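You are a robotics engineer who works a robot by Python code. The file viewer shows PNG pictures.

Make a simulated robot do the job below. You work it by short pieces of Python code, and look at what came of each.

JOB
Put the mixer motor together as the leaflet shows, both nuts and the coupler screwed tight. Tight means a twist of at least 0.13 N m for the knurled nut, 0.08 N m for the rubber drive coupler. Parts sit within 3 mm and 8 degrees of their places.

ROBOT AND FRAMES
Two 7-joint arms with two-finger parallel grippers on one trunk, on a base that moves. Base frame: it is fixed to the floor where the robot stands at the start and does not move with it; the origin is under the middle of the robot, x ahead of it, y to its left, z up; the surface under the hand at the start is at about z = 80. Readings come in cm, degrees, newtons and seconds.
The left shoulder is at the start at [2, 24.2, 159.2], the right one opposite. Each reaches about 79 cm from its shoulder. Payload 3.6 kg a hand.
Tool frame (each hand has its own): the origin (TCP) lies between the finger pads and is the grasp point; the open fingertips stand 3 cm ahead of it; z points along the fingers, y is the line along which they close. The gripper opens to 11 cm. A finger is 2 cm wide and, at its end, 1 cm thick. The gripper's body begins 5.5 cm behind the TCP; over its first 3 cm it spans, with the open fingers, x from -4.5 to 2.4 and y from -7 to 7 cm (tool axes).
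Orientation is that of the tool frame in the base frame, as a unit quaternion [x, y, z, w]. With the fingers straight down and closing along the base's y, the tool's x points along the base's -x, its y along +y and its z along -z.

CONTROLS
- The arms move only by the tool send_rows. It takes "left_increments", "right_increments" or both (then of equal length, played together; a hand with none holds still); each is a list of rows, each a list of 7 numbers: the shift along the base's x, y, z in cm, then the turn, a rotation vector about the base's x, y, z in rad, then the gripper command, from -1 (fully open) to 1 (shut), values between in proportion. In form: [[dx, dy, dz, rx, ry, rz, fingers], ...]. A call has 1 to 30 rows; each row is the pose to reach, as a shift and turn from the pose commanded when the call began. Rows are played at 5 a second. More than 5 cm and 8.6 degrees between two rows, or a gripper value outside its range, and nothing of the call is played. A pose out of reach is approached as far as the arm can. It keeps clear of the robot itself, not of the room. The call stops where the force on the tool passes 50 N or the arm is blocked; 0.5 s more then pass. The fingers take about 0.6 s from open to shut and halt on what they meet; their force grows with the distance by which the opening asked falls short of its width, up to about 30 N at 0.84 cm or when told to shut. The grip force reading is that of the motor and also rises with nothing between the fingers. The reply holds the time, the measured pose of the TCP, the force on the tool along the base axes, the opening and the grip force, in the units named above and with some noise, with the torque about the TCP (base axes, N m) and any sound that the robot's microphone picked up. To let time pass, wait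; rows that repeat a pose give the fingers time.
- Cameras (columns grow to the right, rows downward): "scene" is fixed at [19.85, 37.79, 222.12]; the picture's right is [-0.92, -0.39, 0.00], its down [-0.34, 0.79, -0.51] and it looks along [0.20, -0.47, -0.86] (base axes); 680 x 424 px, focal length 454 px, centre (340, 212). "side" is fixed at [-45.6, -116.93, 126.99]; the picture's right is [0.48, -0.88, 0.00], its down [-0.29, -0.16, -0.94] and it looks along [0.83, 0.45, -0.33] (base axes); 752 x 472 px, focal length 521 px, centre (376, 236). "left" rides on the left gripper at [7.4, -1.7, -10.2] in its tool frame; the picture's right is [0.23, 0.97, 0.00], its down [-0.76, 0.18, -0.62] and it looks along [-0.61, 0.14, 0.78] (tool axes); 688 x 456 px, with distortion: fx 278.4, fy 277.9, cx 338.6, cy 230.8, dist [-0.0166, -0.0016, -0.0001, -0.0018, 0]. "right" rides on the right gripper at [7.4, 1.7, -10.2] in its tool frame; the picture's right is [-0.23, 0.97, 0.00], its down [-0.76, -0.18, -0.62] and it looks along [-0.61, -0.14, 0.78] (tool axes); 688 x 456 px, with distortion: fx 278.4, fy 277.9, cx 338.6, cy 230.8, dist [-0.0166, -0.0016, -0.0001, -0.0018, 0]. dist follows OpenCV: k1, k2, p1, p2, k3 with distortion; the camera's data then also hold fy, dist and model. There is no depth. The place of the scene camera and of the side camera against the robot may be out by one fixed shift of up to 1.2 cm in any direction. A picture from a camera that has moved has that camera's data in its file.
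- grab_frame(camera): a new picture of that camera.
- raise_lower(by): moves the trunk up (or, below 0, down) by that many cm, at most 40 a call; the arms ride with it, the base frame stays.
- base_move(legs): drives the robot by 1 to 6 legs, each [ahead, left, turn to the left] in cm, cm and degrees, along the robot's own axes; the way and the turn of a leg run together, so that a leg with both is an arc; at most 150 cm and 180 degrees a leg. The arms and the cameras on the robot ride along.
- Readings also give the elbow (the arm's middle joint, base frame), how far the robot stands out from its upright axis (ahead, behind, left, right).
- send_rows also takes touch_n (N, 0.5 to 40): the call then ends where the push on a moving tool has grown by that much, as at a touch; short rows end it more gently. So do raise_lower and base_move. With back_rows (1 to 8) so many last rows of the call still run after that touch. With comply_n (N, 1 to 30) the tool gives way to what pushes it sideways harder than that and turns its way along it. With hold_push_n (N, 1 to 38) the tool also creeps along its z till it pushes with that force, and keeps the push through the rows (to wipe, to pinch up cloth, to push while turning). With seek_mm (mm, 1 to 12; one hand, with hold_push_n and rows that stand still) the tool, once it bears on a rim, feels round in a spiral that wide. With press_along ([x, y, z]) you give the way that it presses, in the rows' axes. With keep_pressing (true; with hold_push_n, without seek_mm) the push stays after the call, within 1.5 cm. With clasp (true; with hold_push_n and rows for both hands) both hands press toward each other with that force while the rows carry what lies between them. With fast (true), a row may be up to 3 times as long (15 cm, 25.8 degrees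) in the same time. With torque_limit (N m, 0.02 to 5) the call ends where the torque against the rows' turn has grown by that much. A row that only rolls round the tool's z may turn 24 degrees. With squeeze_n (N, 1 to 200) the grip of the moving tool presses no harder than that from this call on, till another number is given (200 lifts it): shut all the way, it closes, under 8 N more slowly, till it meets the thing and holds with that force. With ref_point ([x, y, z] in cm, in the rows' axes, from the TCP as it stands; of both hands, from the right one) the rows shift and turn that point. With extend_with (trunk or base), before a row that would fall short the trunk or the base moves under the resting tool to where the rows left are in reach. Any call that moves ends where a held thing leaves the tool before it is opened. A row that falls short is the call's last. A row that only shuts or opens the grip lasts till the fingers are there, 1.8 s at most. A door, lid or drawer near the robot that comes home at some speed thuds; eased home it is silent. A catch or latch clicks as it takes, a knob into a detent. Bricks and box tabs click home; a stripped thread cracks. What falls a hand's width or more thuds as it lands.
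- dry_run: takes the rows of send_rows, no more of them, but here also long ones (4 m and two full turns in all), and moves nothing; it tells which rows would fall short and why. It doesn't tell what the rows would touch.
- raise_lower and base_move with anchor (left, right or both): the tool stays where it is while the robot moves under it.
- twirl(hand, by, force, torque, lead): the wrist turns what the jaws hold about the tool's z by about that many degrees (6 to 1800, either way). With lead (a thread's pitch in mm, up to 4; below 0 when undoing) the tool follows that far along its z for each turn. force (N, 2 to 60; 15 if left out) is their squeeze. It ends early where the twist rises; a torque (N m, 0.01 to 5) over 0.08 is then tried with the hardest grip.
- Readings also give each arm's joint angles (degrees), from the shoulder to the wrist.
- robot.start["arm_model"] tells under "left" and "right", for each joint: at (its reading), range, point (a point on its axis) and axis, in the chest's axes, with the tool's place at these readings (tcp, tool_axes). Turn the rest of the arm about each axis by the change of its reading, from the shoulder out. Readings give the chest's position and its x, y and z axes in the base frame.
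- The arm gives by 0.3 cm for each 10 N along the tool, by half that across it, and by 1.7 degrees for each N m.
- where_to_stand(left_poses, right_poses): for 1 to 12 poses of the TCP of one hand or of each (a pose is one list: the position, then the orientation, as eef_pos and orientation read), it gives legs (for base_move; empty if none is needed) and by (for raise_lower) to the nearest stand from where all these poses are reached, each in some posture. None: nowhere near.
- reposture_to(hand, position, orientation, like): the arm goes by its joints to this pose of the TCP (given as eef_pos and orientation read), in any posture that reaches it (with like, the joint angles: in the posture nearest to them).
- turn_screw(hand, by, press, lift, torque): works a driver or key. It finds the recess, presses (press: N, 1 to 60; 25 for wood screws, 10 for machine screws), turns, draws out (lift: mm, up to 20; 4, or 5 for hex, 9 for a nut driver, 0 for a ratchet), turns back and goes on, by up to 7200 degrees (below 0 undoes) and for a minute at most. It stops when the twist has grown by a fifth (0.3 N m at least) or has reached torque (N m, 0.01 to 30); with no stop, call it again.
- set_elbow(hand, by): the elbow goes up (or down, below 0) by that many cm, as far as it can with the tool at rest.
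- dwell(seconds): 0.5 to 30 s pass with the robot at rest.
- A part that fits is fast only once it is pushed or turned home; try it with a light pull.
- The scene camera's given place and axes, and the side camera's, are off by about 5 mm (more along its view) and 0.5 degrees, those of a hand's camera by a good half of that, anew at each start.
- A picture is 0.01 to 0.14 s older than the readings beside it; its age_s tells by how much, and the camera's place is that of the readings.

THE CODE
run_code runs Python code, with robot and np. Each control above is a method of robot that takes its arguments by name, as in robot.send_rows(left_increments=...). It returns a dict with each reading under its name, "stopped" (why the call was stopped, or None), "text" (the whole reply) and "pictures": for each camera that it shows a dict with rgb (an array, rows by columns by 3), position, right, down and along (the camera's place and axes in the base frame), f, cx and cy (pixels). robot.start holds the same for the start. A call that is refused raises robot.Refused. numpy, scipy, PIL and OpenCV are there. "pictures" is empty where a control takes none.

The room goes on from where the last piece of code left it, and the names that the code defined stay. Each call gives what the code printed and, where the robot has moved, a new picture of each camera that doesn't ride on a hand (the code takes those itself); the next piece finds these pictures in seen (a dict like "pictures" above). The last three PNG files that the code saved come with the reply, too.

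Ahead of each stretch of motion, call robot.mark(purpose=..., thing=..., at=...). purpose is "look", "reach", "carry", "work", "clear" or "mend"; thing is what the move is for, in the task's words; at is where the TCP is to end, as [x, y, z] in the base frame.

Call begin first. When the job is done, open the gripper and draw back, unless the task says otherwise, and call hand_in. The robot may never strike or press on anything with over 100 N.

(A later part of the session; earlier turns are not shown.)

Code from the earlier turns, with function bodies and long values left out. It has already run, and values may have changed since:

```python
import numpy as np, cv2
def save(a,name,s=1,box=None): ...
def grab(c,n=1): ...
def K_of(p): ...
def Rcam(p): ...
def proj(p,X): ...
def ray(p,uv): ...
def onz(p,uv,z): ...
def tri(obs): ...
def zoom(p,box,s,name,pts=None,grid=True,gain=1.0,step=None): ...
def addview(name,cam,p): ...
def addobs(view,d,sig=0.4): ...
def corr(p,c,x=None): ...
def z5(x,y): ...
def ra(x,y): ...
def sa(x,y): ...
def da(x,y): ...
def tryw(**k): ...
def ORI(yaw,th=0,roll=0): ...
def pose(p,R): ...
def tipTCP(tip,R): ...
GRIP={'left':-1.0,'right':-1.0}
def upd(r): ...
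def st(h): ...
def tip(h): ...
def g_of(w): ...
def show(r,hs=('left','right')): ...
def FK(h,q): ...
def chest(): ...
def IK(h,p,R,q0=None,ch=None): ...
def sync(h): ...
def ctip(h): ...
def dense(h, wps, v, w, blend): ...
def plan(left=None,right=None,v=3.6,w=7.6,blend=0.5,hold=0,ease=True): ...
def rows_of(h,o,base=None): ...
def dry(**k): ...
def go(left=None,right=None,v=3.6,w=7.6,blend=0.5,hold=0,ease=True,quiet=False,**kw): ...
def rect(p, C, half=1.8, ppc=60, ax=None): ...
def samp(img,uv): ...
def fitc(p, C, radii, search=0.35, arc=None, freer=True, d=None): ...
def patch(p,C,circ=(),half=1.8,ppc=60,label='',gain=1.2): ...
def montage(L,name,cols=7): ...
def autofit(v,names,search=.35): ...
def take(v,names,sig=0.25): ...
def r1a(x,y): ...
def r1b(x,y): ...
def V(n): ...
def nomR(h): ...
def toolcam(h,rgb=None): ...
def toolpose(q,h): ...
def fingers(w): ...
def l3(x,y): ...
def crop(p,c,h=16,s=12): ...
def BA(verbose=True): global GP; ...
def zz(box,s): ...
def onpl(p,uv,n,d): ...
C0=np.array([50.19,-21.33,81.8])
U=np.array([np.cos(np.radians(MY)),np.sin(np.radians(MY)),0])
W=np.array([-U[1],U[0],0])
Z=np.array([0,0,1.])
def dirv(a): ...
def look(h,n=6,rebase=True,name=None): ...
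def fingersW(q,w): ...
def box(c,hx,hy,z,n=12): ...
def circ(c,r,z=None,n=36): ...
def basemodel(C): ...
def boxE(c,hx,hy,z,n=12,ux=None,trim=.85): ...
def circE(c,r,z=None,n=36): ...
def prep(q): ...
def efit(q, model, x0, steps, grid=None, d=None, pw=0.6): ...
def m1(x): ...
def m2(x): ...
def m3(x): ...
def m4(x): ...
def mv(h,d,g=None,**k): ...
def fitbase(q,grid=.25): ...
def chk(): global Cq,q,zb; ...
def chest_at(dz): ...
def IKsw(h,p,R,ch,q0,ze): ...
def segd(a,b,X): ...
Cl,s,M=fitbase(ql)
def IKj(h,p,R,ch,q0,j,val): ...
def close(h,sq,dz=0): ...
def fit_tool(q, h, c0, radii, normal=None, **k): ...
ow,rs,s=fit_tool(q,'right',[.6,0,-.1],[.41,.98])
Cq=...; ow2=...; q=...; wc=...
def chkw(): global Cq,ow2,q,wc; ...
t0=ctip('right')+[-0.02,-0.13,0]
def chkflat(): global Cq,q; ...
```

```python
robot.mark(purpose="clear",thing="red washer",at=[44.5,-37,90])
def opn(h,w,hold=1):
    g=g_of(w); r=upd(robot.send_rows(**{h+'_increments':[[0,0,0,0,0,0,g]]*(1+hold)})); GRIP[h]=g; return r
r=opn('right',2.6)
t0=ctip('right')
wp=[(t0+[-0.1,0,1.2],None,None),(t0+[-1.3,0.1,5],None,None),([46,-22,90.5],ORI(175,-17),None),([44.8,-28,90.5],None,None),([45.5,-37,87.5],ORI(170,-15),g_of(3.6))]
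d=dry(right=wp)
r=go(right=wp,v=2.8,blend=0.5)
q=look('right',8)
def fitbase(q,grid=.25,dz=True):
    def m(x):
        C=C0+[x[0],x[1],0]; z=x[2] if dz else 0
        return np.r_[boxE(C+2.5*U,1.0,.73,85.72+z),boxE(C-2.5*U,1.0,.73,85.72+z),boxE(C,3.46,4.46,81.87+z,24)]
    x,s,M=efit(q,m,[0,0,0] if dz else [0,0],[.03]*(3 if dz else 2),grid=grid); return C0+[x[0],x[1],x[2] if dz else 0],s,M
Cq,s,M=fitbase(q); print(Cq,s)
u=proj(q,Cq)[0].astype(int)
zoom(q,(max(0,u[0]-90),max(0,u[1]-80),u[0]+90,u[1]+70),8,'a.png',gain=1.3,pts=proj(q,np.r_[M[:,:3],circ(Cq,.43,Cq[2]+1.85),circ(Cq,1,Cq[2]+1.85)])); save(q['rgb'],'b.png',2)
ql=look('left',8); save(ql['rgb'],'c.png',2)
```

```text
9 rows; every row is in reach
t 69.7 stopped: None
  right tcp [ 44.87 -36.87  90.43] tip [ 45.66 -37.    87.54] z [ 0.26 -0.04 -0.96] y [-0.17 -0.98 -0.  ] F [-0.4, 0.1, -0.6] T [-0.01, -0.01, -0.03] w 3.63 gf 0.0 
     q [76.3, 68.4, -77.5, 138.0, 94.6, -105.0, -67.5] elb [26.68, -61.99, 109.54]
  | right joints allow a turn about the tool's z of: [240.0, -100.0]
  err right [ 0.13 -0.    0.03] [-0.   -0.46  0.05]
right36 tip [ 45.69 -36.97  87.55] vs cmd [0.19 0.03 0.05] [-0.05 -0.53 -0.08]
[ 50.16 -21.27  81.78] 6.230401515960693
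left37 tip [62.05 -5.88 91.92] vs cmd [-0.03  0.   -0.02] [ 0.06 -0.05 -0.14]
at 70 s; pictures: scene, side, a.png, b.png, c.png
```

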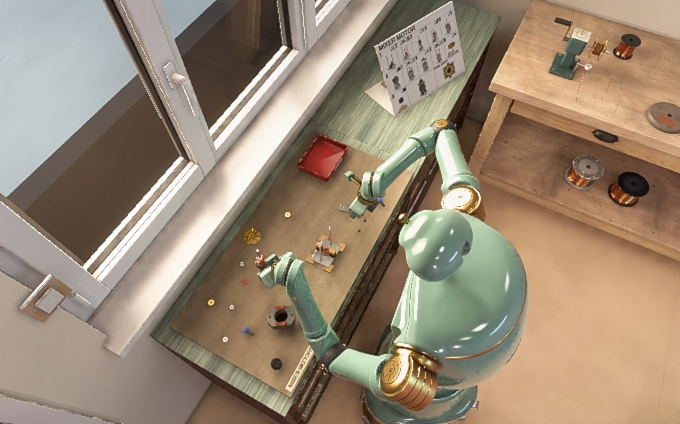

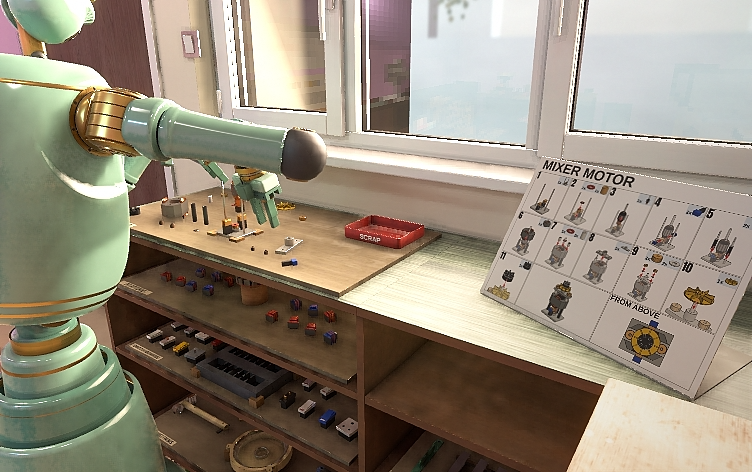

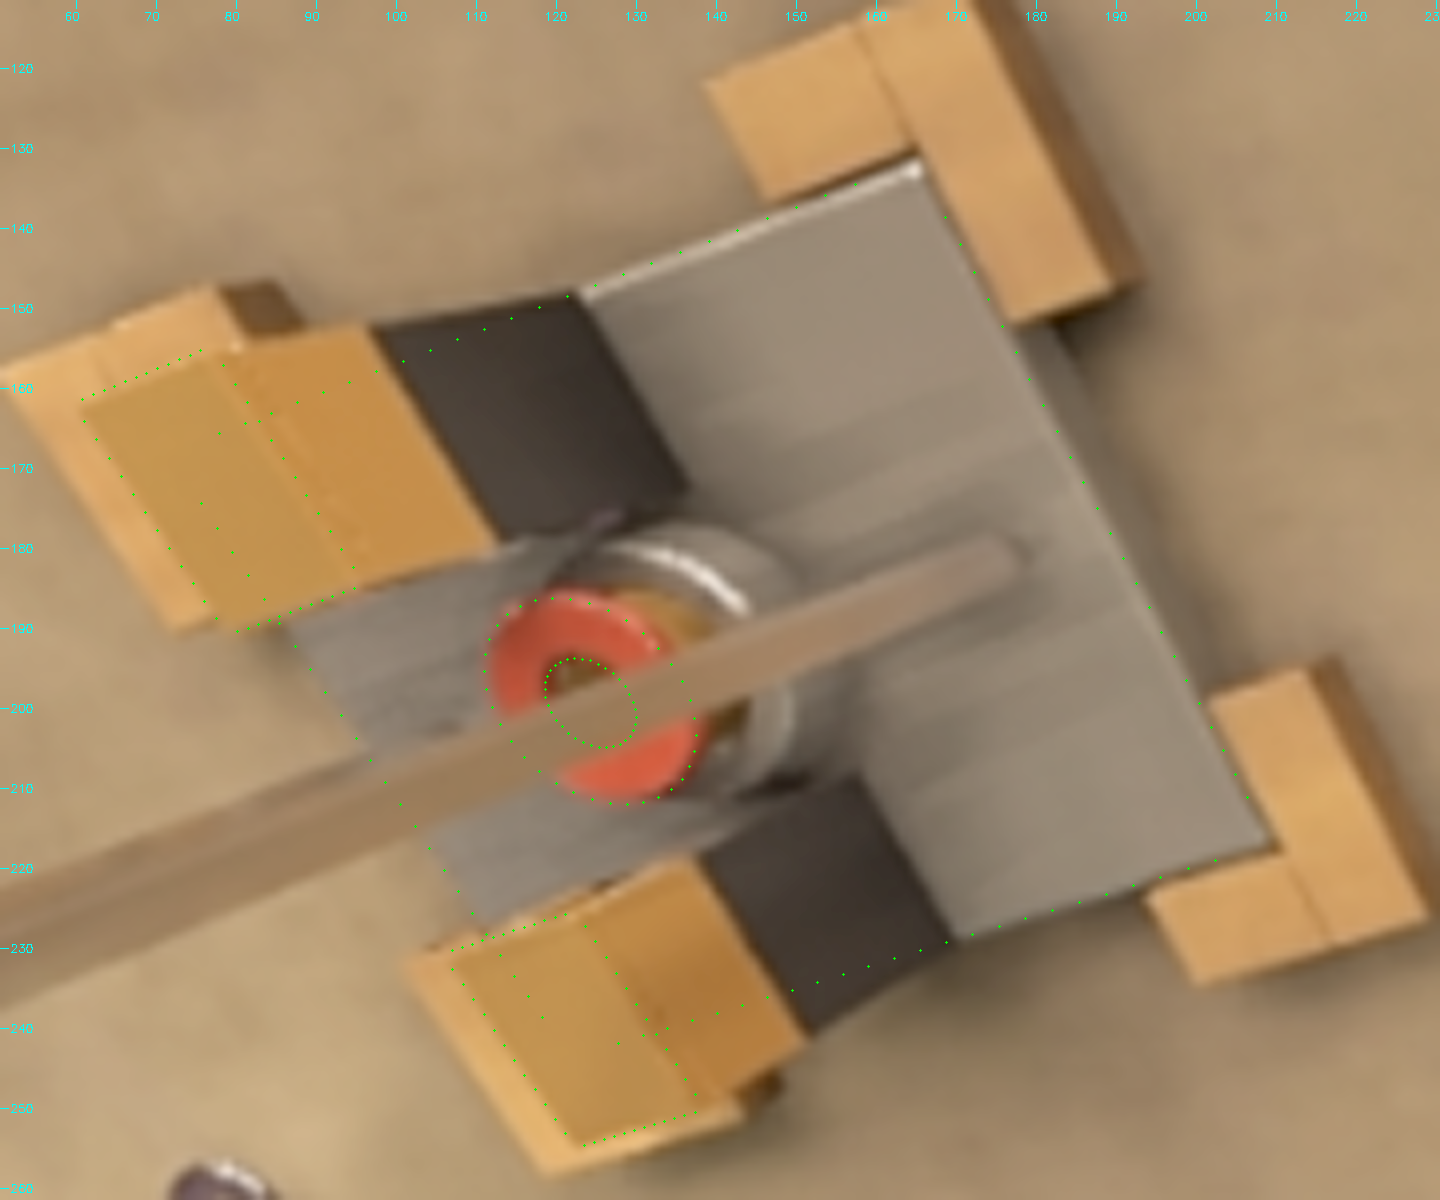

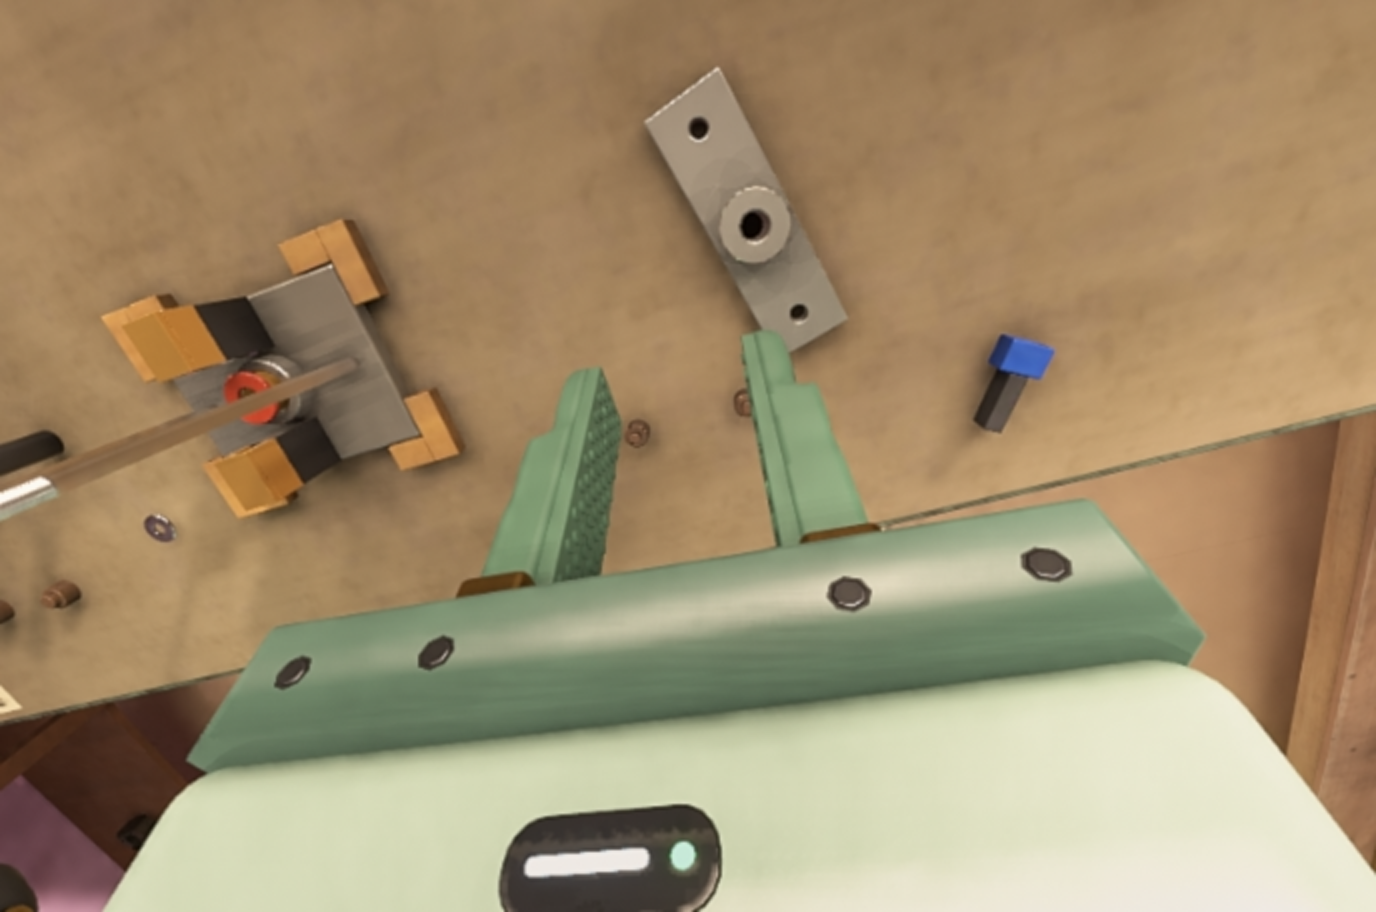

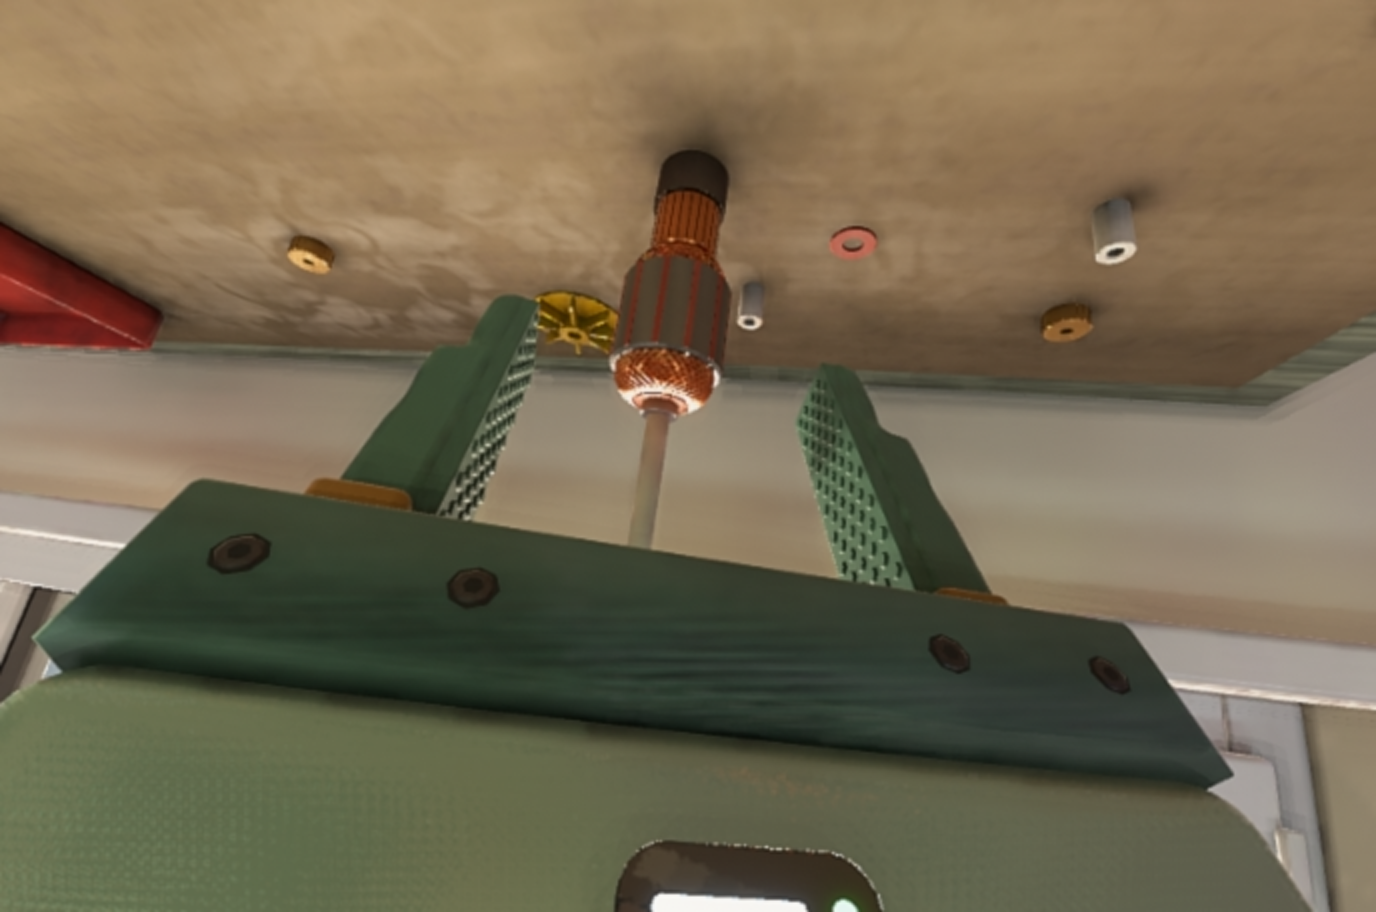

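```python
RC=np.array([66.51,-7.76,0.])
def cyl(c,r,z0,z1,q,n=14):
    d=q['position']-c; d[2]=0; L=np.linalg.norm(d); d/=L; e=np.array([-d[1],d[0],0]); s=r/L; o=[]
    for sg in(-1,1):
        nrm=sg*np.sqrt(1-s*s)*e+s*d
        for z in np.linspace(z0,z1,n): o.append([*(c+r*nrm)[:2],z,*nrm])
    return np.array(o)
prof=[(1.25,81.2),(1.25,82.9),(1.05,83.0),(1.05,85.2),(1.75,86.8),(1.75,90.3),(.6,91.9),(.39,96.6)]
def rotpts(c,dz=0): return np.concatenate([circ(c,r,z+dz,40) for r,z in prof])
zoom(ql,(290,60,400,280),6,'a.png',gain=1.4,pts=proj(ql,rotpts(RC)))
q1=V('right1'); zoom(q1,(540,180,650,280),10,'b.png',gain=1.4,pts=proj(q1,rotpts(RC)))
q1=V('right3'); zoom(q1,(0,55,135,135),10,'c.png',gain=1.4,pts=proj(q1,rotpts(RC)))
```

```text
at 70 s; pictures: a.png, b.png, c.png
```

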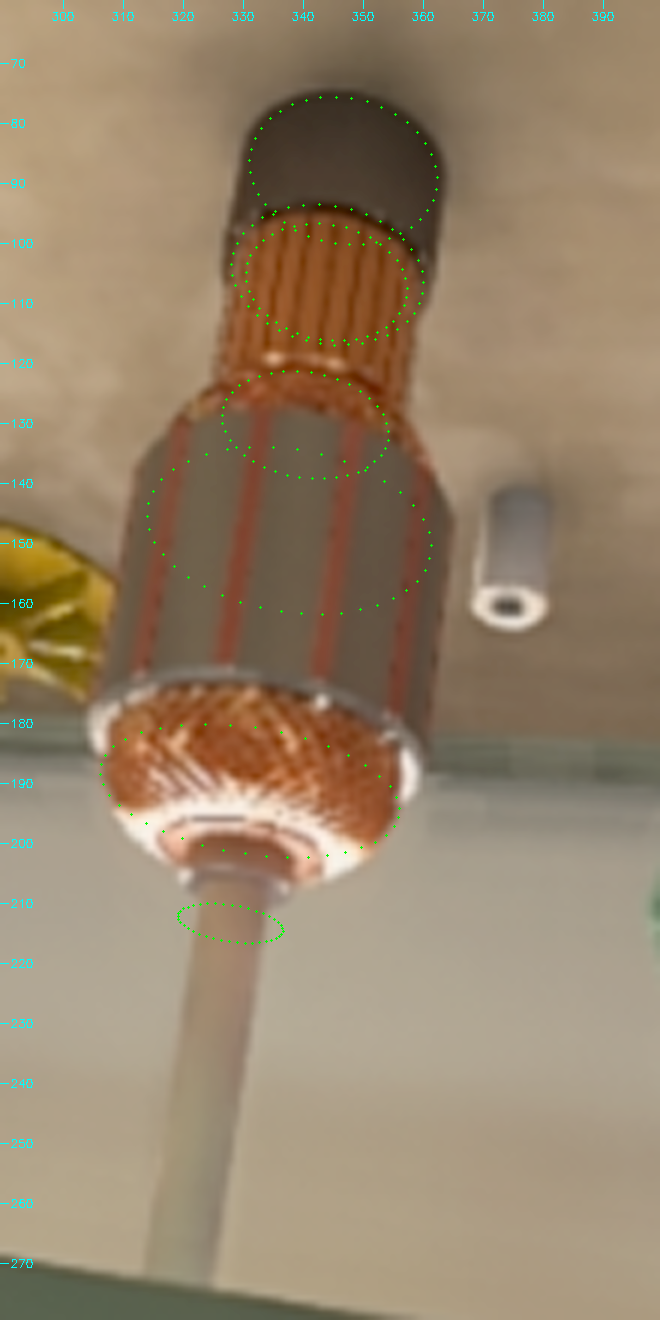

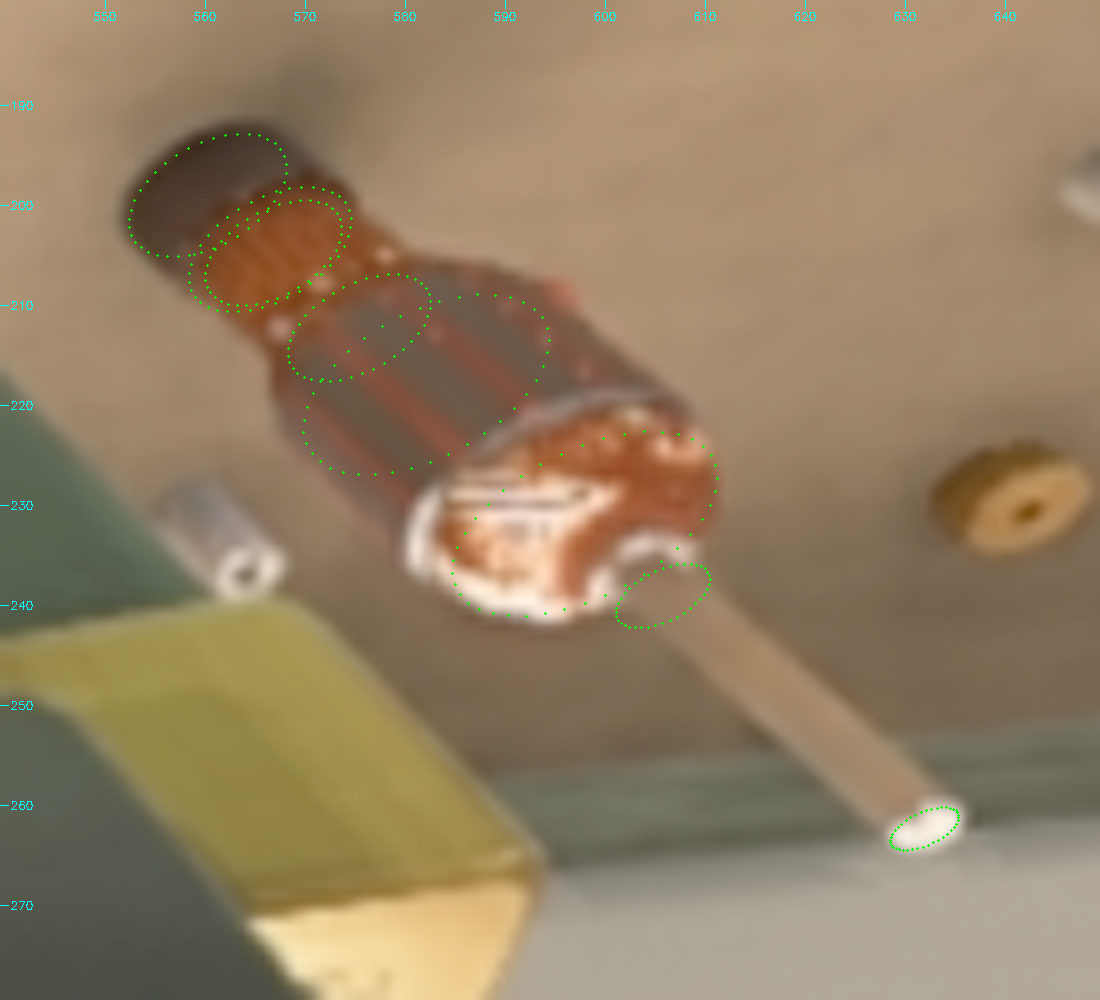

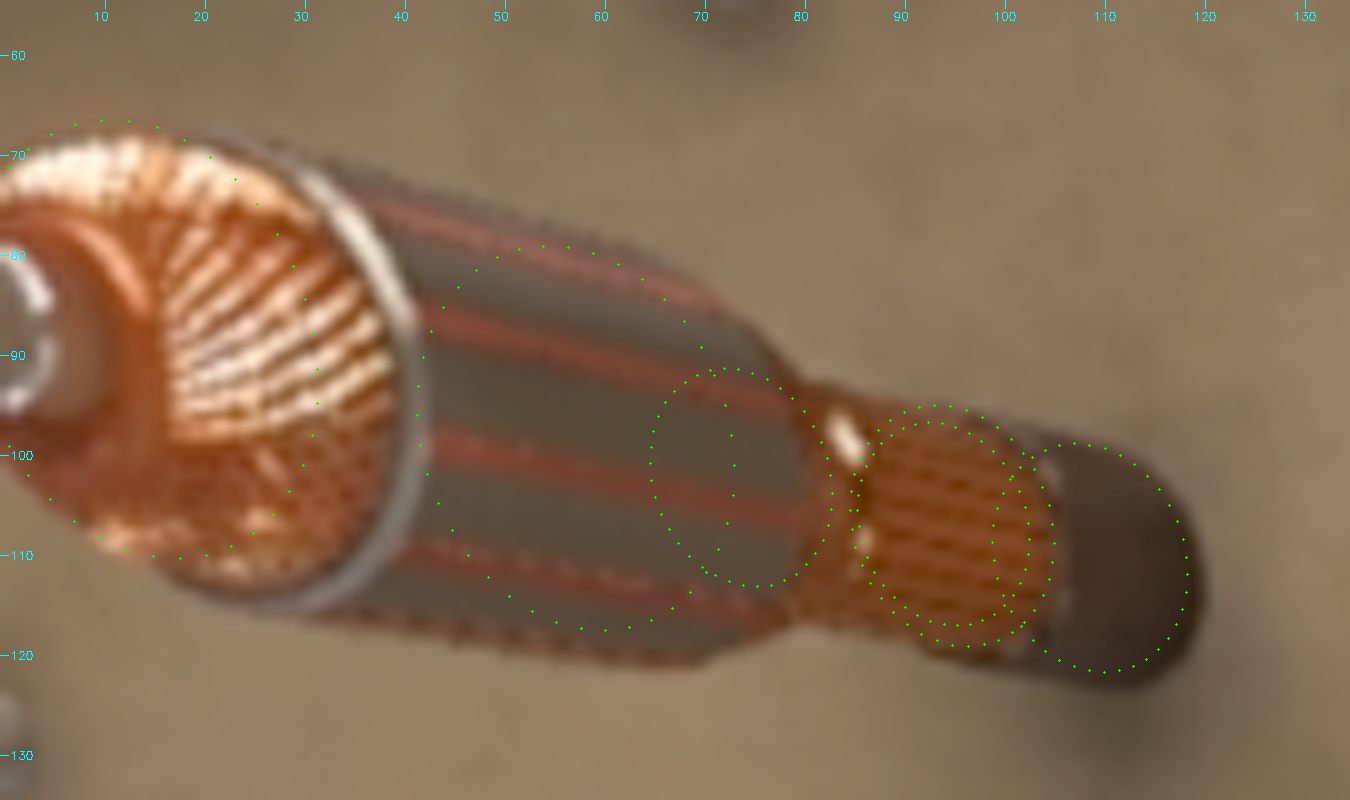

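```python
x,s,M=efit(ql,lambda x:np.r_[cyl(RC+[x[0]*.42,x[0]*.906,0],x[1],86.5,89.6,ql),cyl(RC+[x[2]*.42,x[2]*.906,0],x[3],91.8,95,ql),cyl(RC+[x[4]*.42,x[4]*.906,0],x[5],83.3,84.6,ql)],[0,1.93,0,.39,0,1.2],[.03]*6); print(x,s)
robot.mark(purpose="reach",thing="rotor",at=[65.5,-7.3,90.6])
r=upd(robot.set_elbow(hand='left',by=14)); show(r,('left',))
RL=ORI(-25,35)
rc=RC+x[0]*np.array([.42,.906,0])
tg=rc+89.0*Z+1.0*RL[:,2]
wl=[(tg-1.5*RL[:,2]-0.6*dirv(-25),RL,g_of(5.6)),(tg,RL,g_of(5.2))]
wr=[([43.2,-37.5,87],ORI(172,-3),g_of(3.6))]
dry(left=wl,right=wr)
r=go(left=wl,right=wr,v=1.8)
ql=look('left',8); qr=look('right',8)
zoom(ql,(230,60,450,300),5,'a.png',gain=1.4,pts=proj(ql,cyl(rc,1.95,86.2,89.8,ql)[:,:3])); save(qr['rgb'],'b.png',2)
```

```text
[ 0.01  1.98  0.01  0.39 -0.02  1.25] 9.526705741882324
t 71.1 stopped: None
  left tcp [60.26 -5.22 94.43] tip [61.83 -5.95 91.98] z [ 0.52 -0.24 -0.82] y [0.43 0.91 0.  ] F [0.3, 0.4, -0.3] T [0.0, -0.02, -0.02] w 7.04 gf 0.1 
     q [75.6, 26.0, -69.0, 107.5, 74.4, -97.9, 77.8] elb [40.09, 25.84, 103.2]
4 rows; every row is in reach
t 73.0 stopped: None
  left tcp [65.37 -7.29 90.59] tip [66.93 -8.01 88.13] z [ 0.52 -0.24 -0.82] y [0.42 0.91 0.  ] F [-0.7, 0.1, -0.2] T [0.02, -0.03, 0.01] w 5.18 gf 0.0 
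     q [73.7, 19.1, -69.2, 91.3, 67.8, -87.9, 66.5] elb [40.96, 22.3, 102.13]
  right tcp [ 43.01 -37.52  89.8 ] tip [ 43.15 -37.55  86.8 ] z [ 0.05 -0.01 -1.  ] y [-0.14 -0.99  0.  ] F [0.4, -0.9, 0.2] T [-0.02, 0.0, 0.01] w 3.63 gf 0.0 
     q [77.8, 68.5, -77.9, 133.1, 109.2, -107.1, -73.6] elb [26.87, -61.85, 109.91]
  | left joints allow a turn about the tool's z of: [250.0, -140.0]
  | right joints allow a turn about the tool's z of: [250.0, -100.0]
  err left [-0.1  -0.02 -0.05] [ 0.18  0.02 -0.14]
  err right [-0.03 -0.04 -0.2 ] [-0.11  0.36 -0.15]
left38 tip [66.84 -7.84 88.07] vs cmd [-0.19  0.16 -0.11] [ 0.13  0.02 -0.23]
right39 tip [ 43.07 -37.48  86.86] vs cmd [-0.13  0.02 -0.14] [-0.1   0.13 -0.32]
at 73 s; pictures: scene, side, a.png, b.png
```

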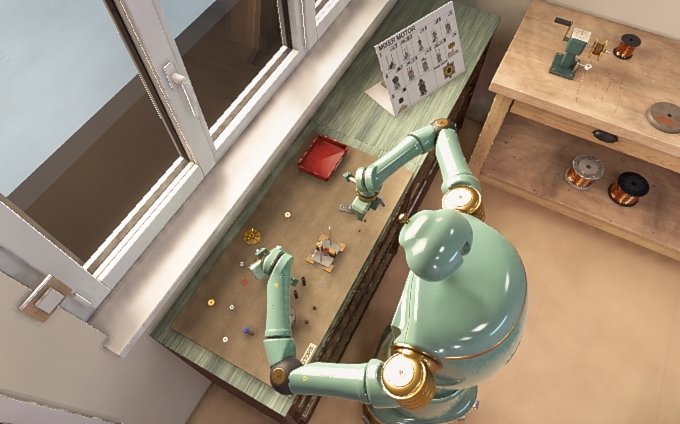

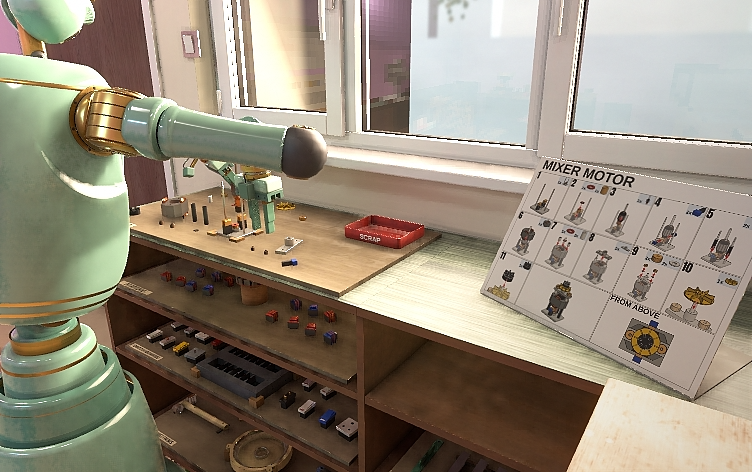

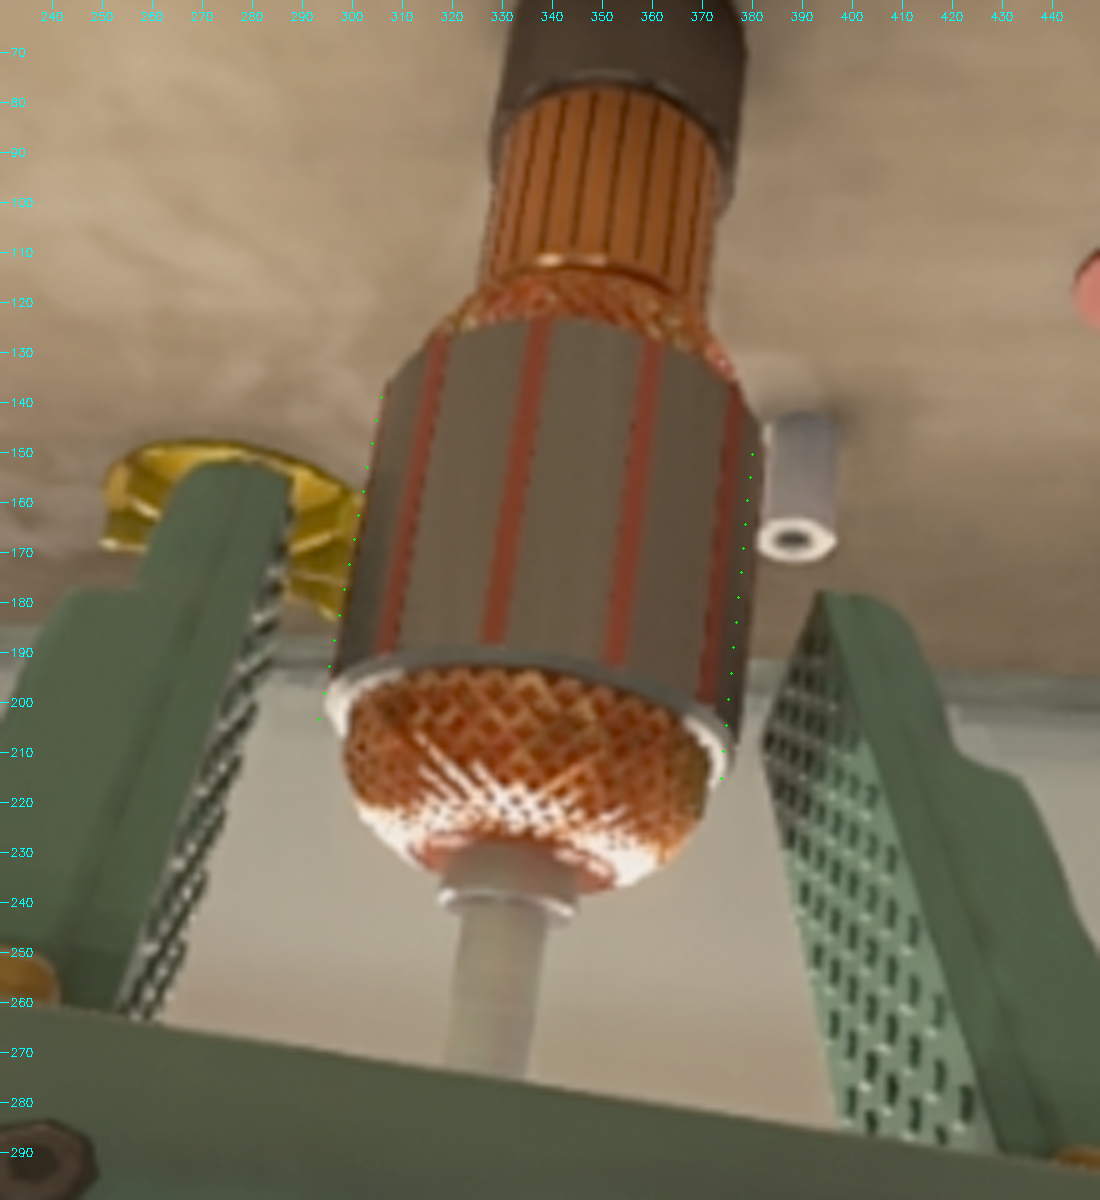

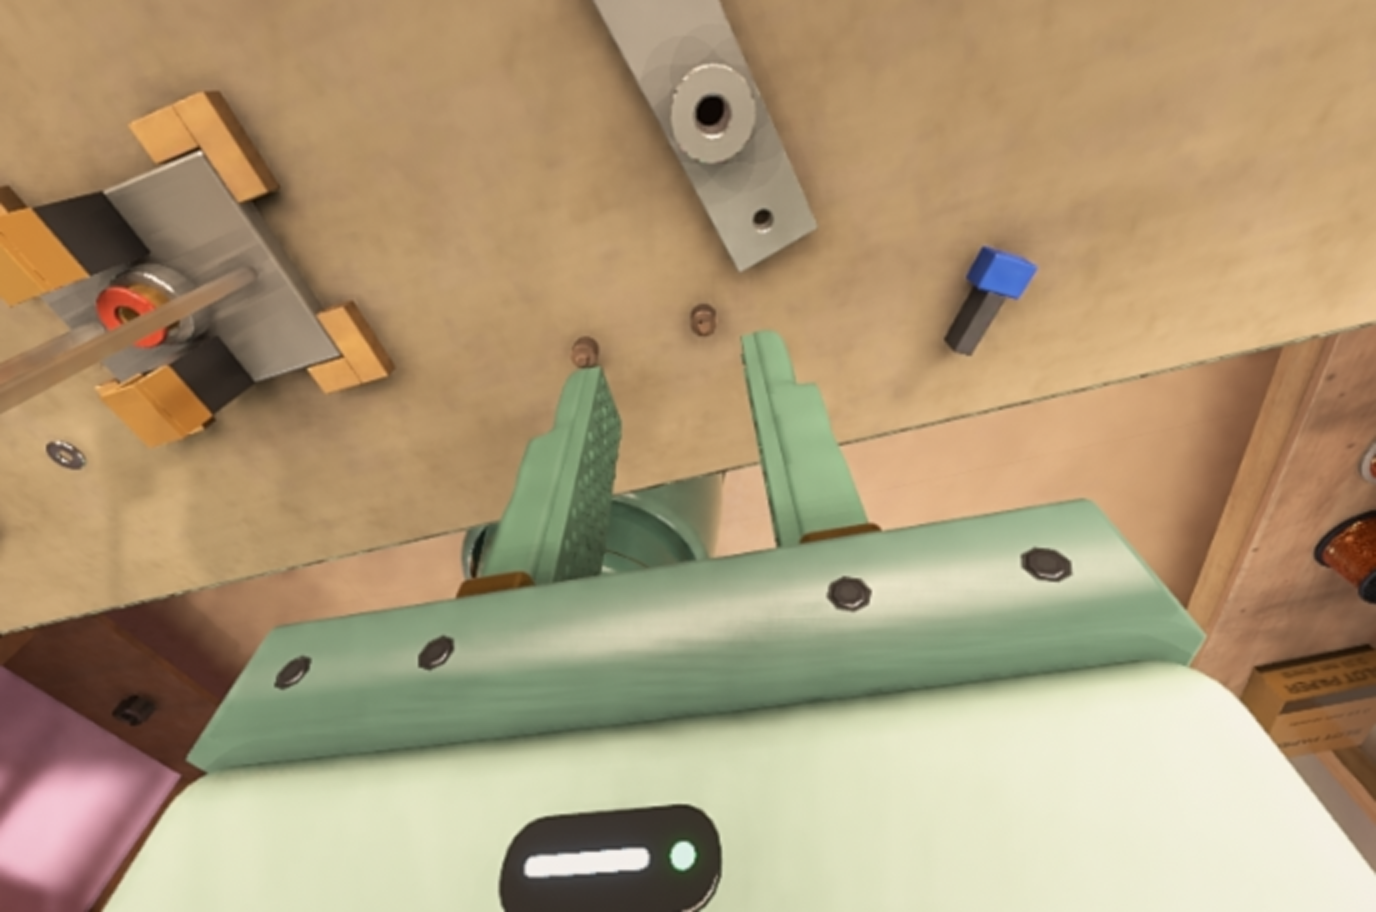

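```python
close('left',28)
ql=look('left',8); qg=ql
ey=ql['R'][:,1]
x,s,M=efit(ql,lambda x:np.r_[cyl(rc+x[0]*ey,x[1],86.5,88.5,ql),cyl(rc+x[2]*ey,x[3],91.8,93.5,ql),cyl(rc+x[4]*ey,x[5],83.3,84.6,ql)],[0,1.98,0,.39,0,1.25],[.03]*6); print(x,s)
orot=ql['R'].T@(rc+x[0]*ey+81.2*Z-ql['tip']); arot=ql['R'].T@Z; print(orot,arot)
robot.mark(purpose="carry",thing="rotor",at=[49.9,-20.2,91.4])
t0=ctip('left')
r=go(left=[(t0+2.4*Z,None,None)],v=0.7,touch_n=12)
ql=look('left',8)
zoom(ql,(260,0,430,260),5,'a.png',gain=1.4)
```

```text
t 73.8 stopped: None
  left tcp [65.4  -7.24 90.61] tip [66.95 -7.97 88.14] z [ 0.52 -0.24 -0.82] y [0.43 0.9  0.  ] F [-1.9, -0.7, -0.2] T [-0.01, 0.06, -0.01] w 3.96 gf 29.8 
     q [73.9, 19.0, -69.1, 91.0, 68.4, -88.1, 66.3] elb [40.96, 22.3, 102.13]
  | left joints allow a turn about the tool's z of: [250.0, -140.0]
left40 tip [66.94 -7.99 88.09] vs cmd [ 0.1  -0.15  0.02] [ 0.1   0.29 -0.19]
[-0.03  1.98 -0.02  0.39 -0.07  1.24] 9.844352722167969
[ 4.32 -0.    5.39] [-0.57 -0.   -0.82]
t 75.5 stopped: None
  left tcp [65.36 -7.17 93.12] tip [66.92 -7.9  90.67] z [ 0.52 -0.24 -0.82] y [0.43 0.9  0.  ] F [0.3, -0.6, -4.9] T [0.05, 0.05, -0.02] w 3.96 gf 30.6 
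     q [75.9, 19.3, -68.2, 92.7, 71.1, -91.1, 68.0] elb [41.62, 22.43, 103.14]
  | left joints allow a turn about the tool's z of: [250.0, -140.0]
  err left [-0.03  0.09  0.17] [-0.02 -0.31 -0.16]
left41 tip [66.88 -7.87 90.66] vs cmd [-0.06  0.11  0.17] [-0.05 -0.24 -0.1 ]
at 75 s; pictures: scene, side, a.png
```

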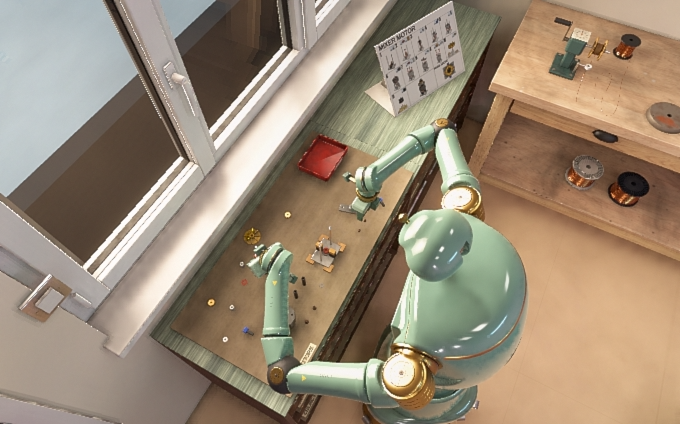

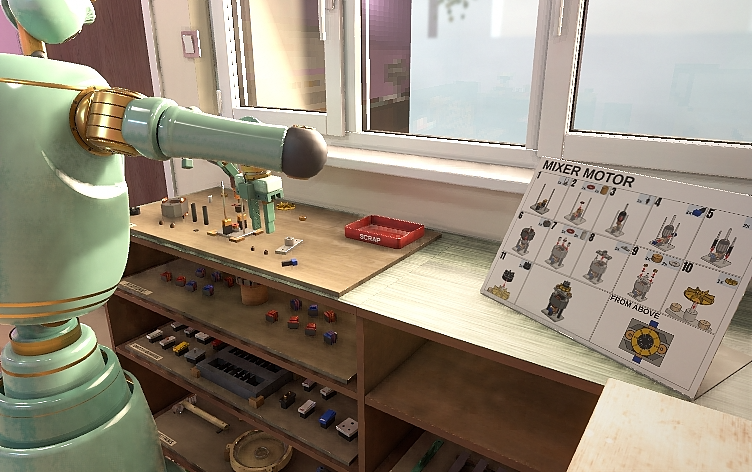

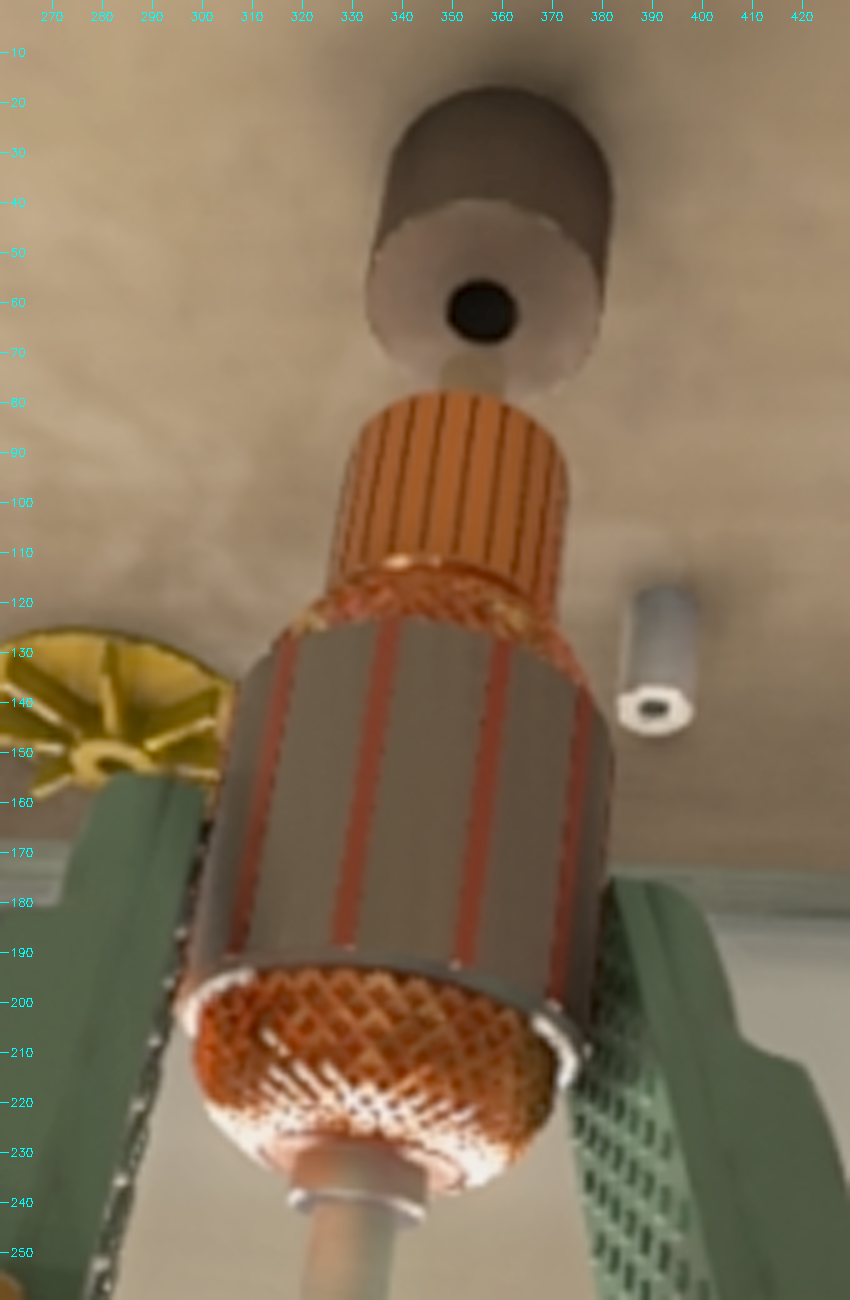

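```python
RI=ORI(-80,35)
ti=C0*[1,1,0]+81.2*Z-RI@orot; print(ti)
wl=[([65.5,-9.5,93.5],ORI(-32,35),None),(ti+8.5*U+1.5*W+6.7*Z,ORI(-70,35),None),(ti+5*U+6.7*Z,RI,None),(ti+6.5*Z,RI,None),(ti+3.8*Z,RI,None)]
d=dry(left=wl,v=2.4,w=6)
r=go(left=wl,v=2.2,w=6,blend=0.45)
def rotview():
    global ql,qr,Cl,Cr,E
    ql=look('left',10); qr=look('right',10)
    Cl,s,Ml=fitbase(ql); Cr,s2,Mr=fitbase(qr); print(Cl,s,Cr,s2)
    E=ql['tip']+ql['R']@orot; print('end pred rel',E-Cl)
    L=[]
    for qq,Cc,M in((ql,Cl,Ml),(qr,Cr,Mr)):
        e=E-Cl+Cc; u=proj(qq,Cc+3*Z)[0].astype(int)
        pts=np.r_[M[:,:3],circ(Cc,.43,Cc[2]+1.85),circ(Cc,1,Cc[2]+1.85),circ(e,.39,n=16),circ(e+1.62*Z,1.24)]
        L.append(zoom(qq,(max(0,u[0]-50),max(0,u[1]-50),max(0,u[0]-50)+100,max(0,u[1]-50)+100),8,None,gain=1.5,pts=proj(qq,pts)))
    montage(L,'a.png')
rotview(); save(ql['rgb'],'b.png',2); save(qr['rgb'],'c.png',2)
```

```text
[ 50.27 -21.77  88.09]
15 rows; every row is in reach
t 79.1 stopped: None
  left tcp [ 49.96 -20.1   94.22] tip [ 50.28 -21.8   91.77] z [ 0.11 -0.57 -0.82] y [0.98 0.18 0.  ] F [0.5, 0.0, -5.5] T [0.05, 0.03, 0.03] w 3.96 gf 30.6 
     q [74.2, 11.2, -70.0, 102.5, 90.0, -86.9, 28.2] elb [41.74, 17.77, 101.87]
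  | left joints allow a turn about the tool's z of: [200.0, -140.0]
  err left [-0.01 -0.03 -0.13] [-0.28 -0.27  0.29]
left42 tip [ 50.25 -21.89  91.84] vs cmd [-0.02 -0.12 -0.05] [-0.28 -0.33  0.26]
right43 tip [ 43.09 -37.49  86.86] vs cmd [ 0.02 -0.01 -0.  ] [-0.07  0.09 -0.22]
[ 50.05 -21.51  81.83] 7.861161231994629 [ 50.06 -21.47  81.97] 7.047458171844482
end pred rel [0.15 0.02 3.12]
at 79 s; pictures: scene, side, a.png, b.png, c.png
```

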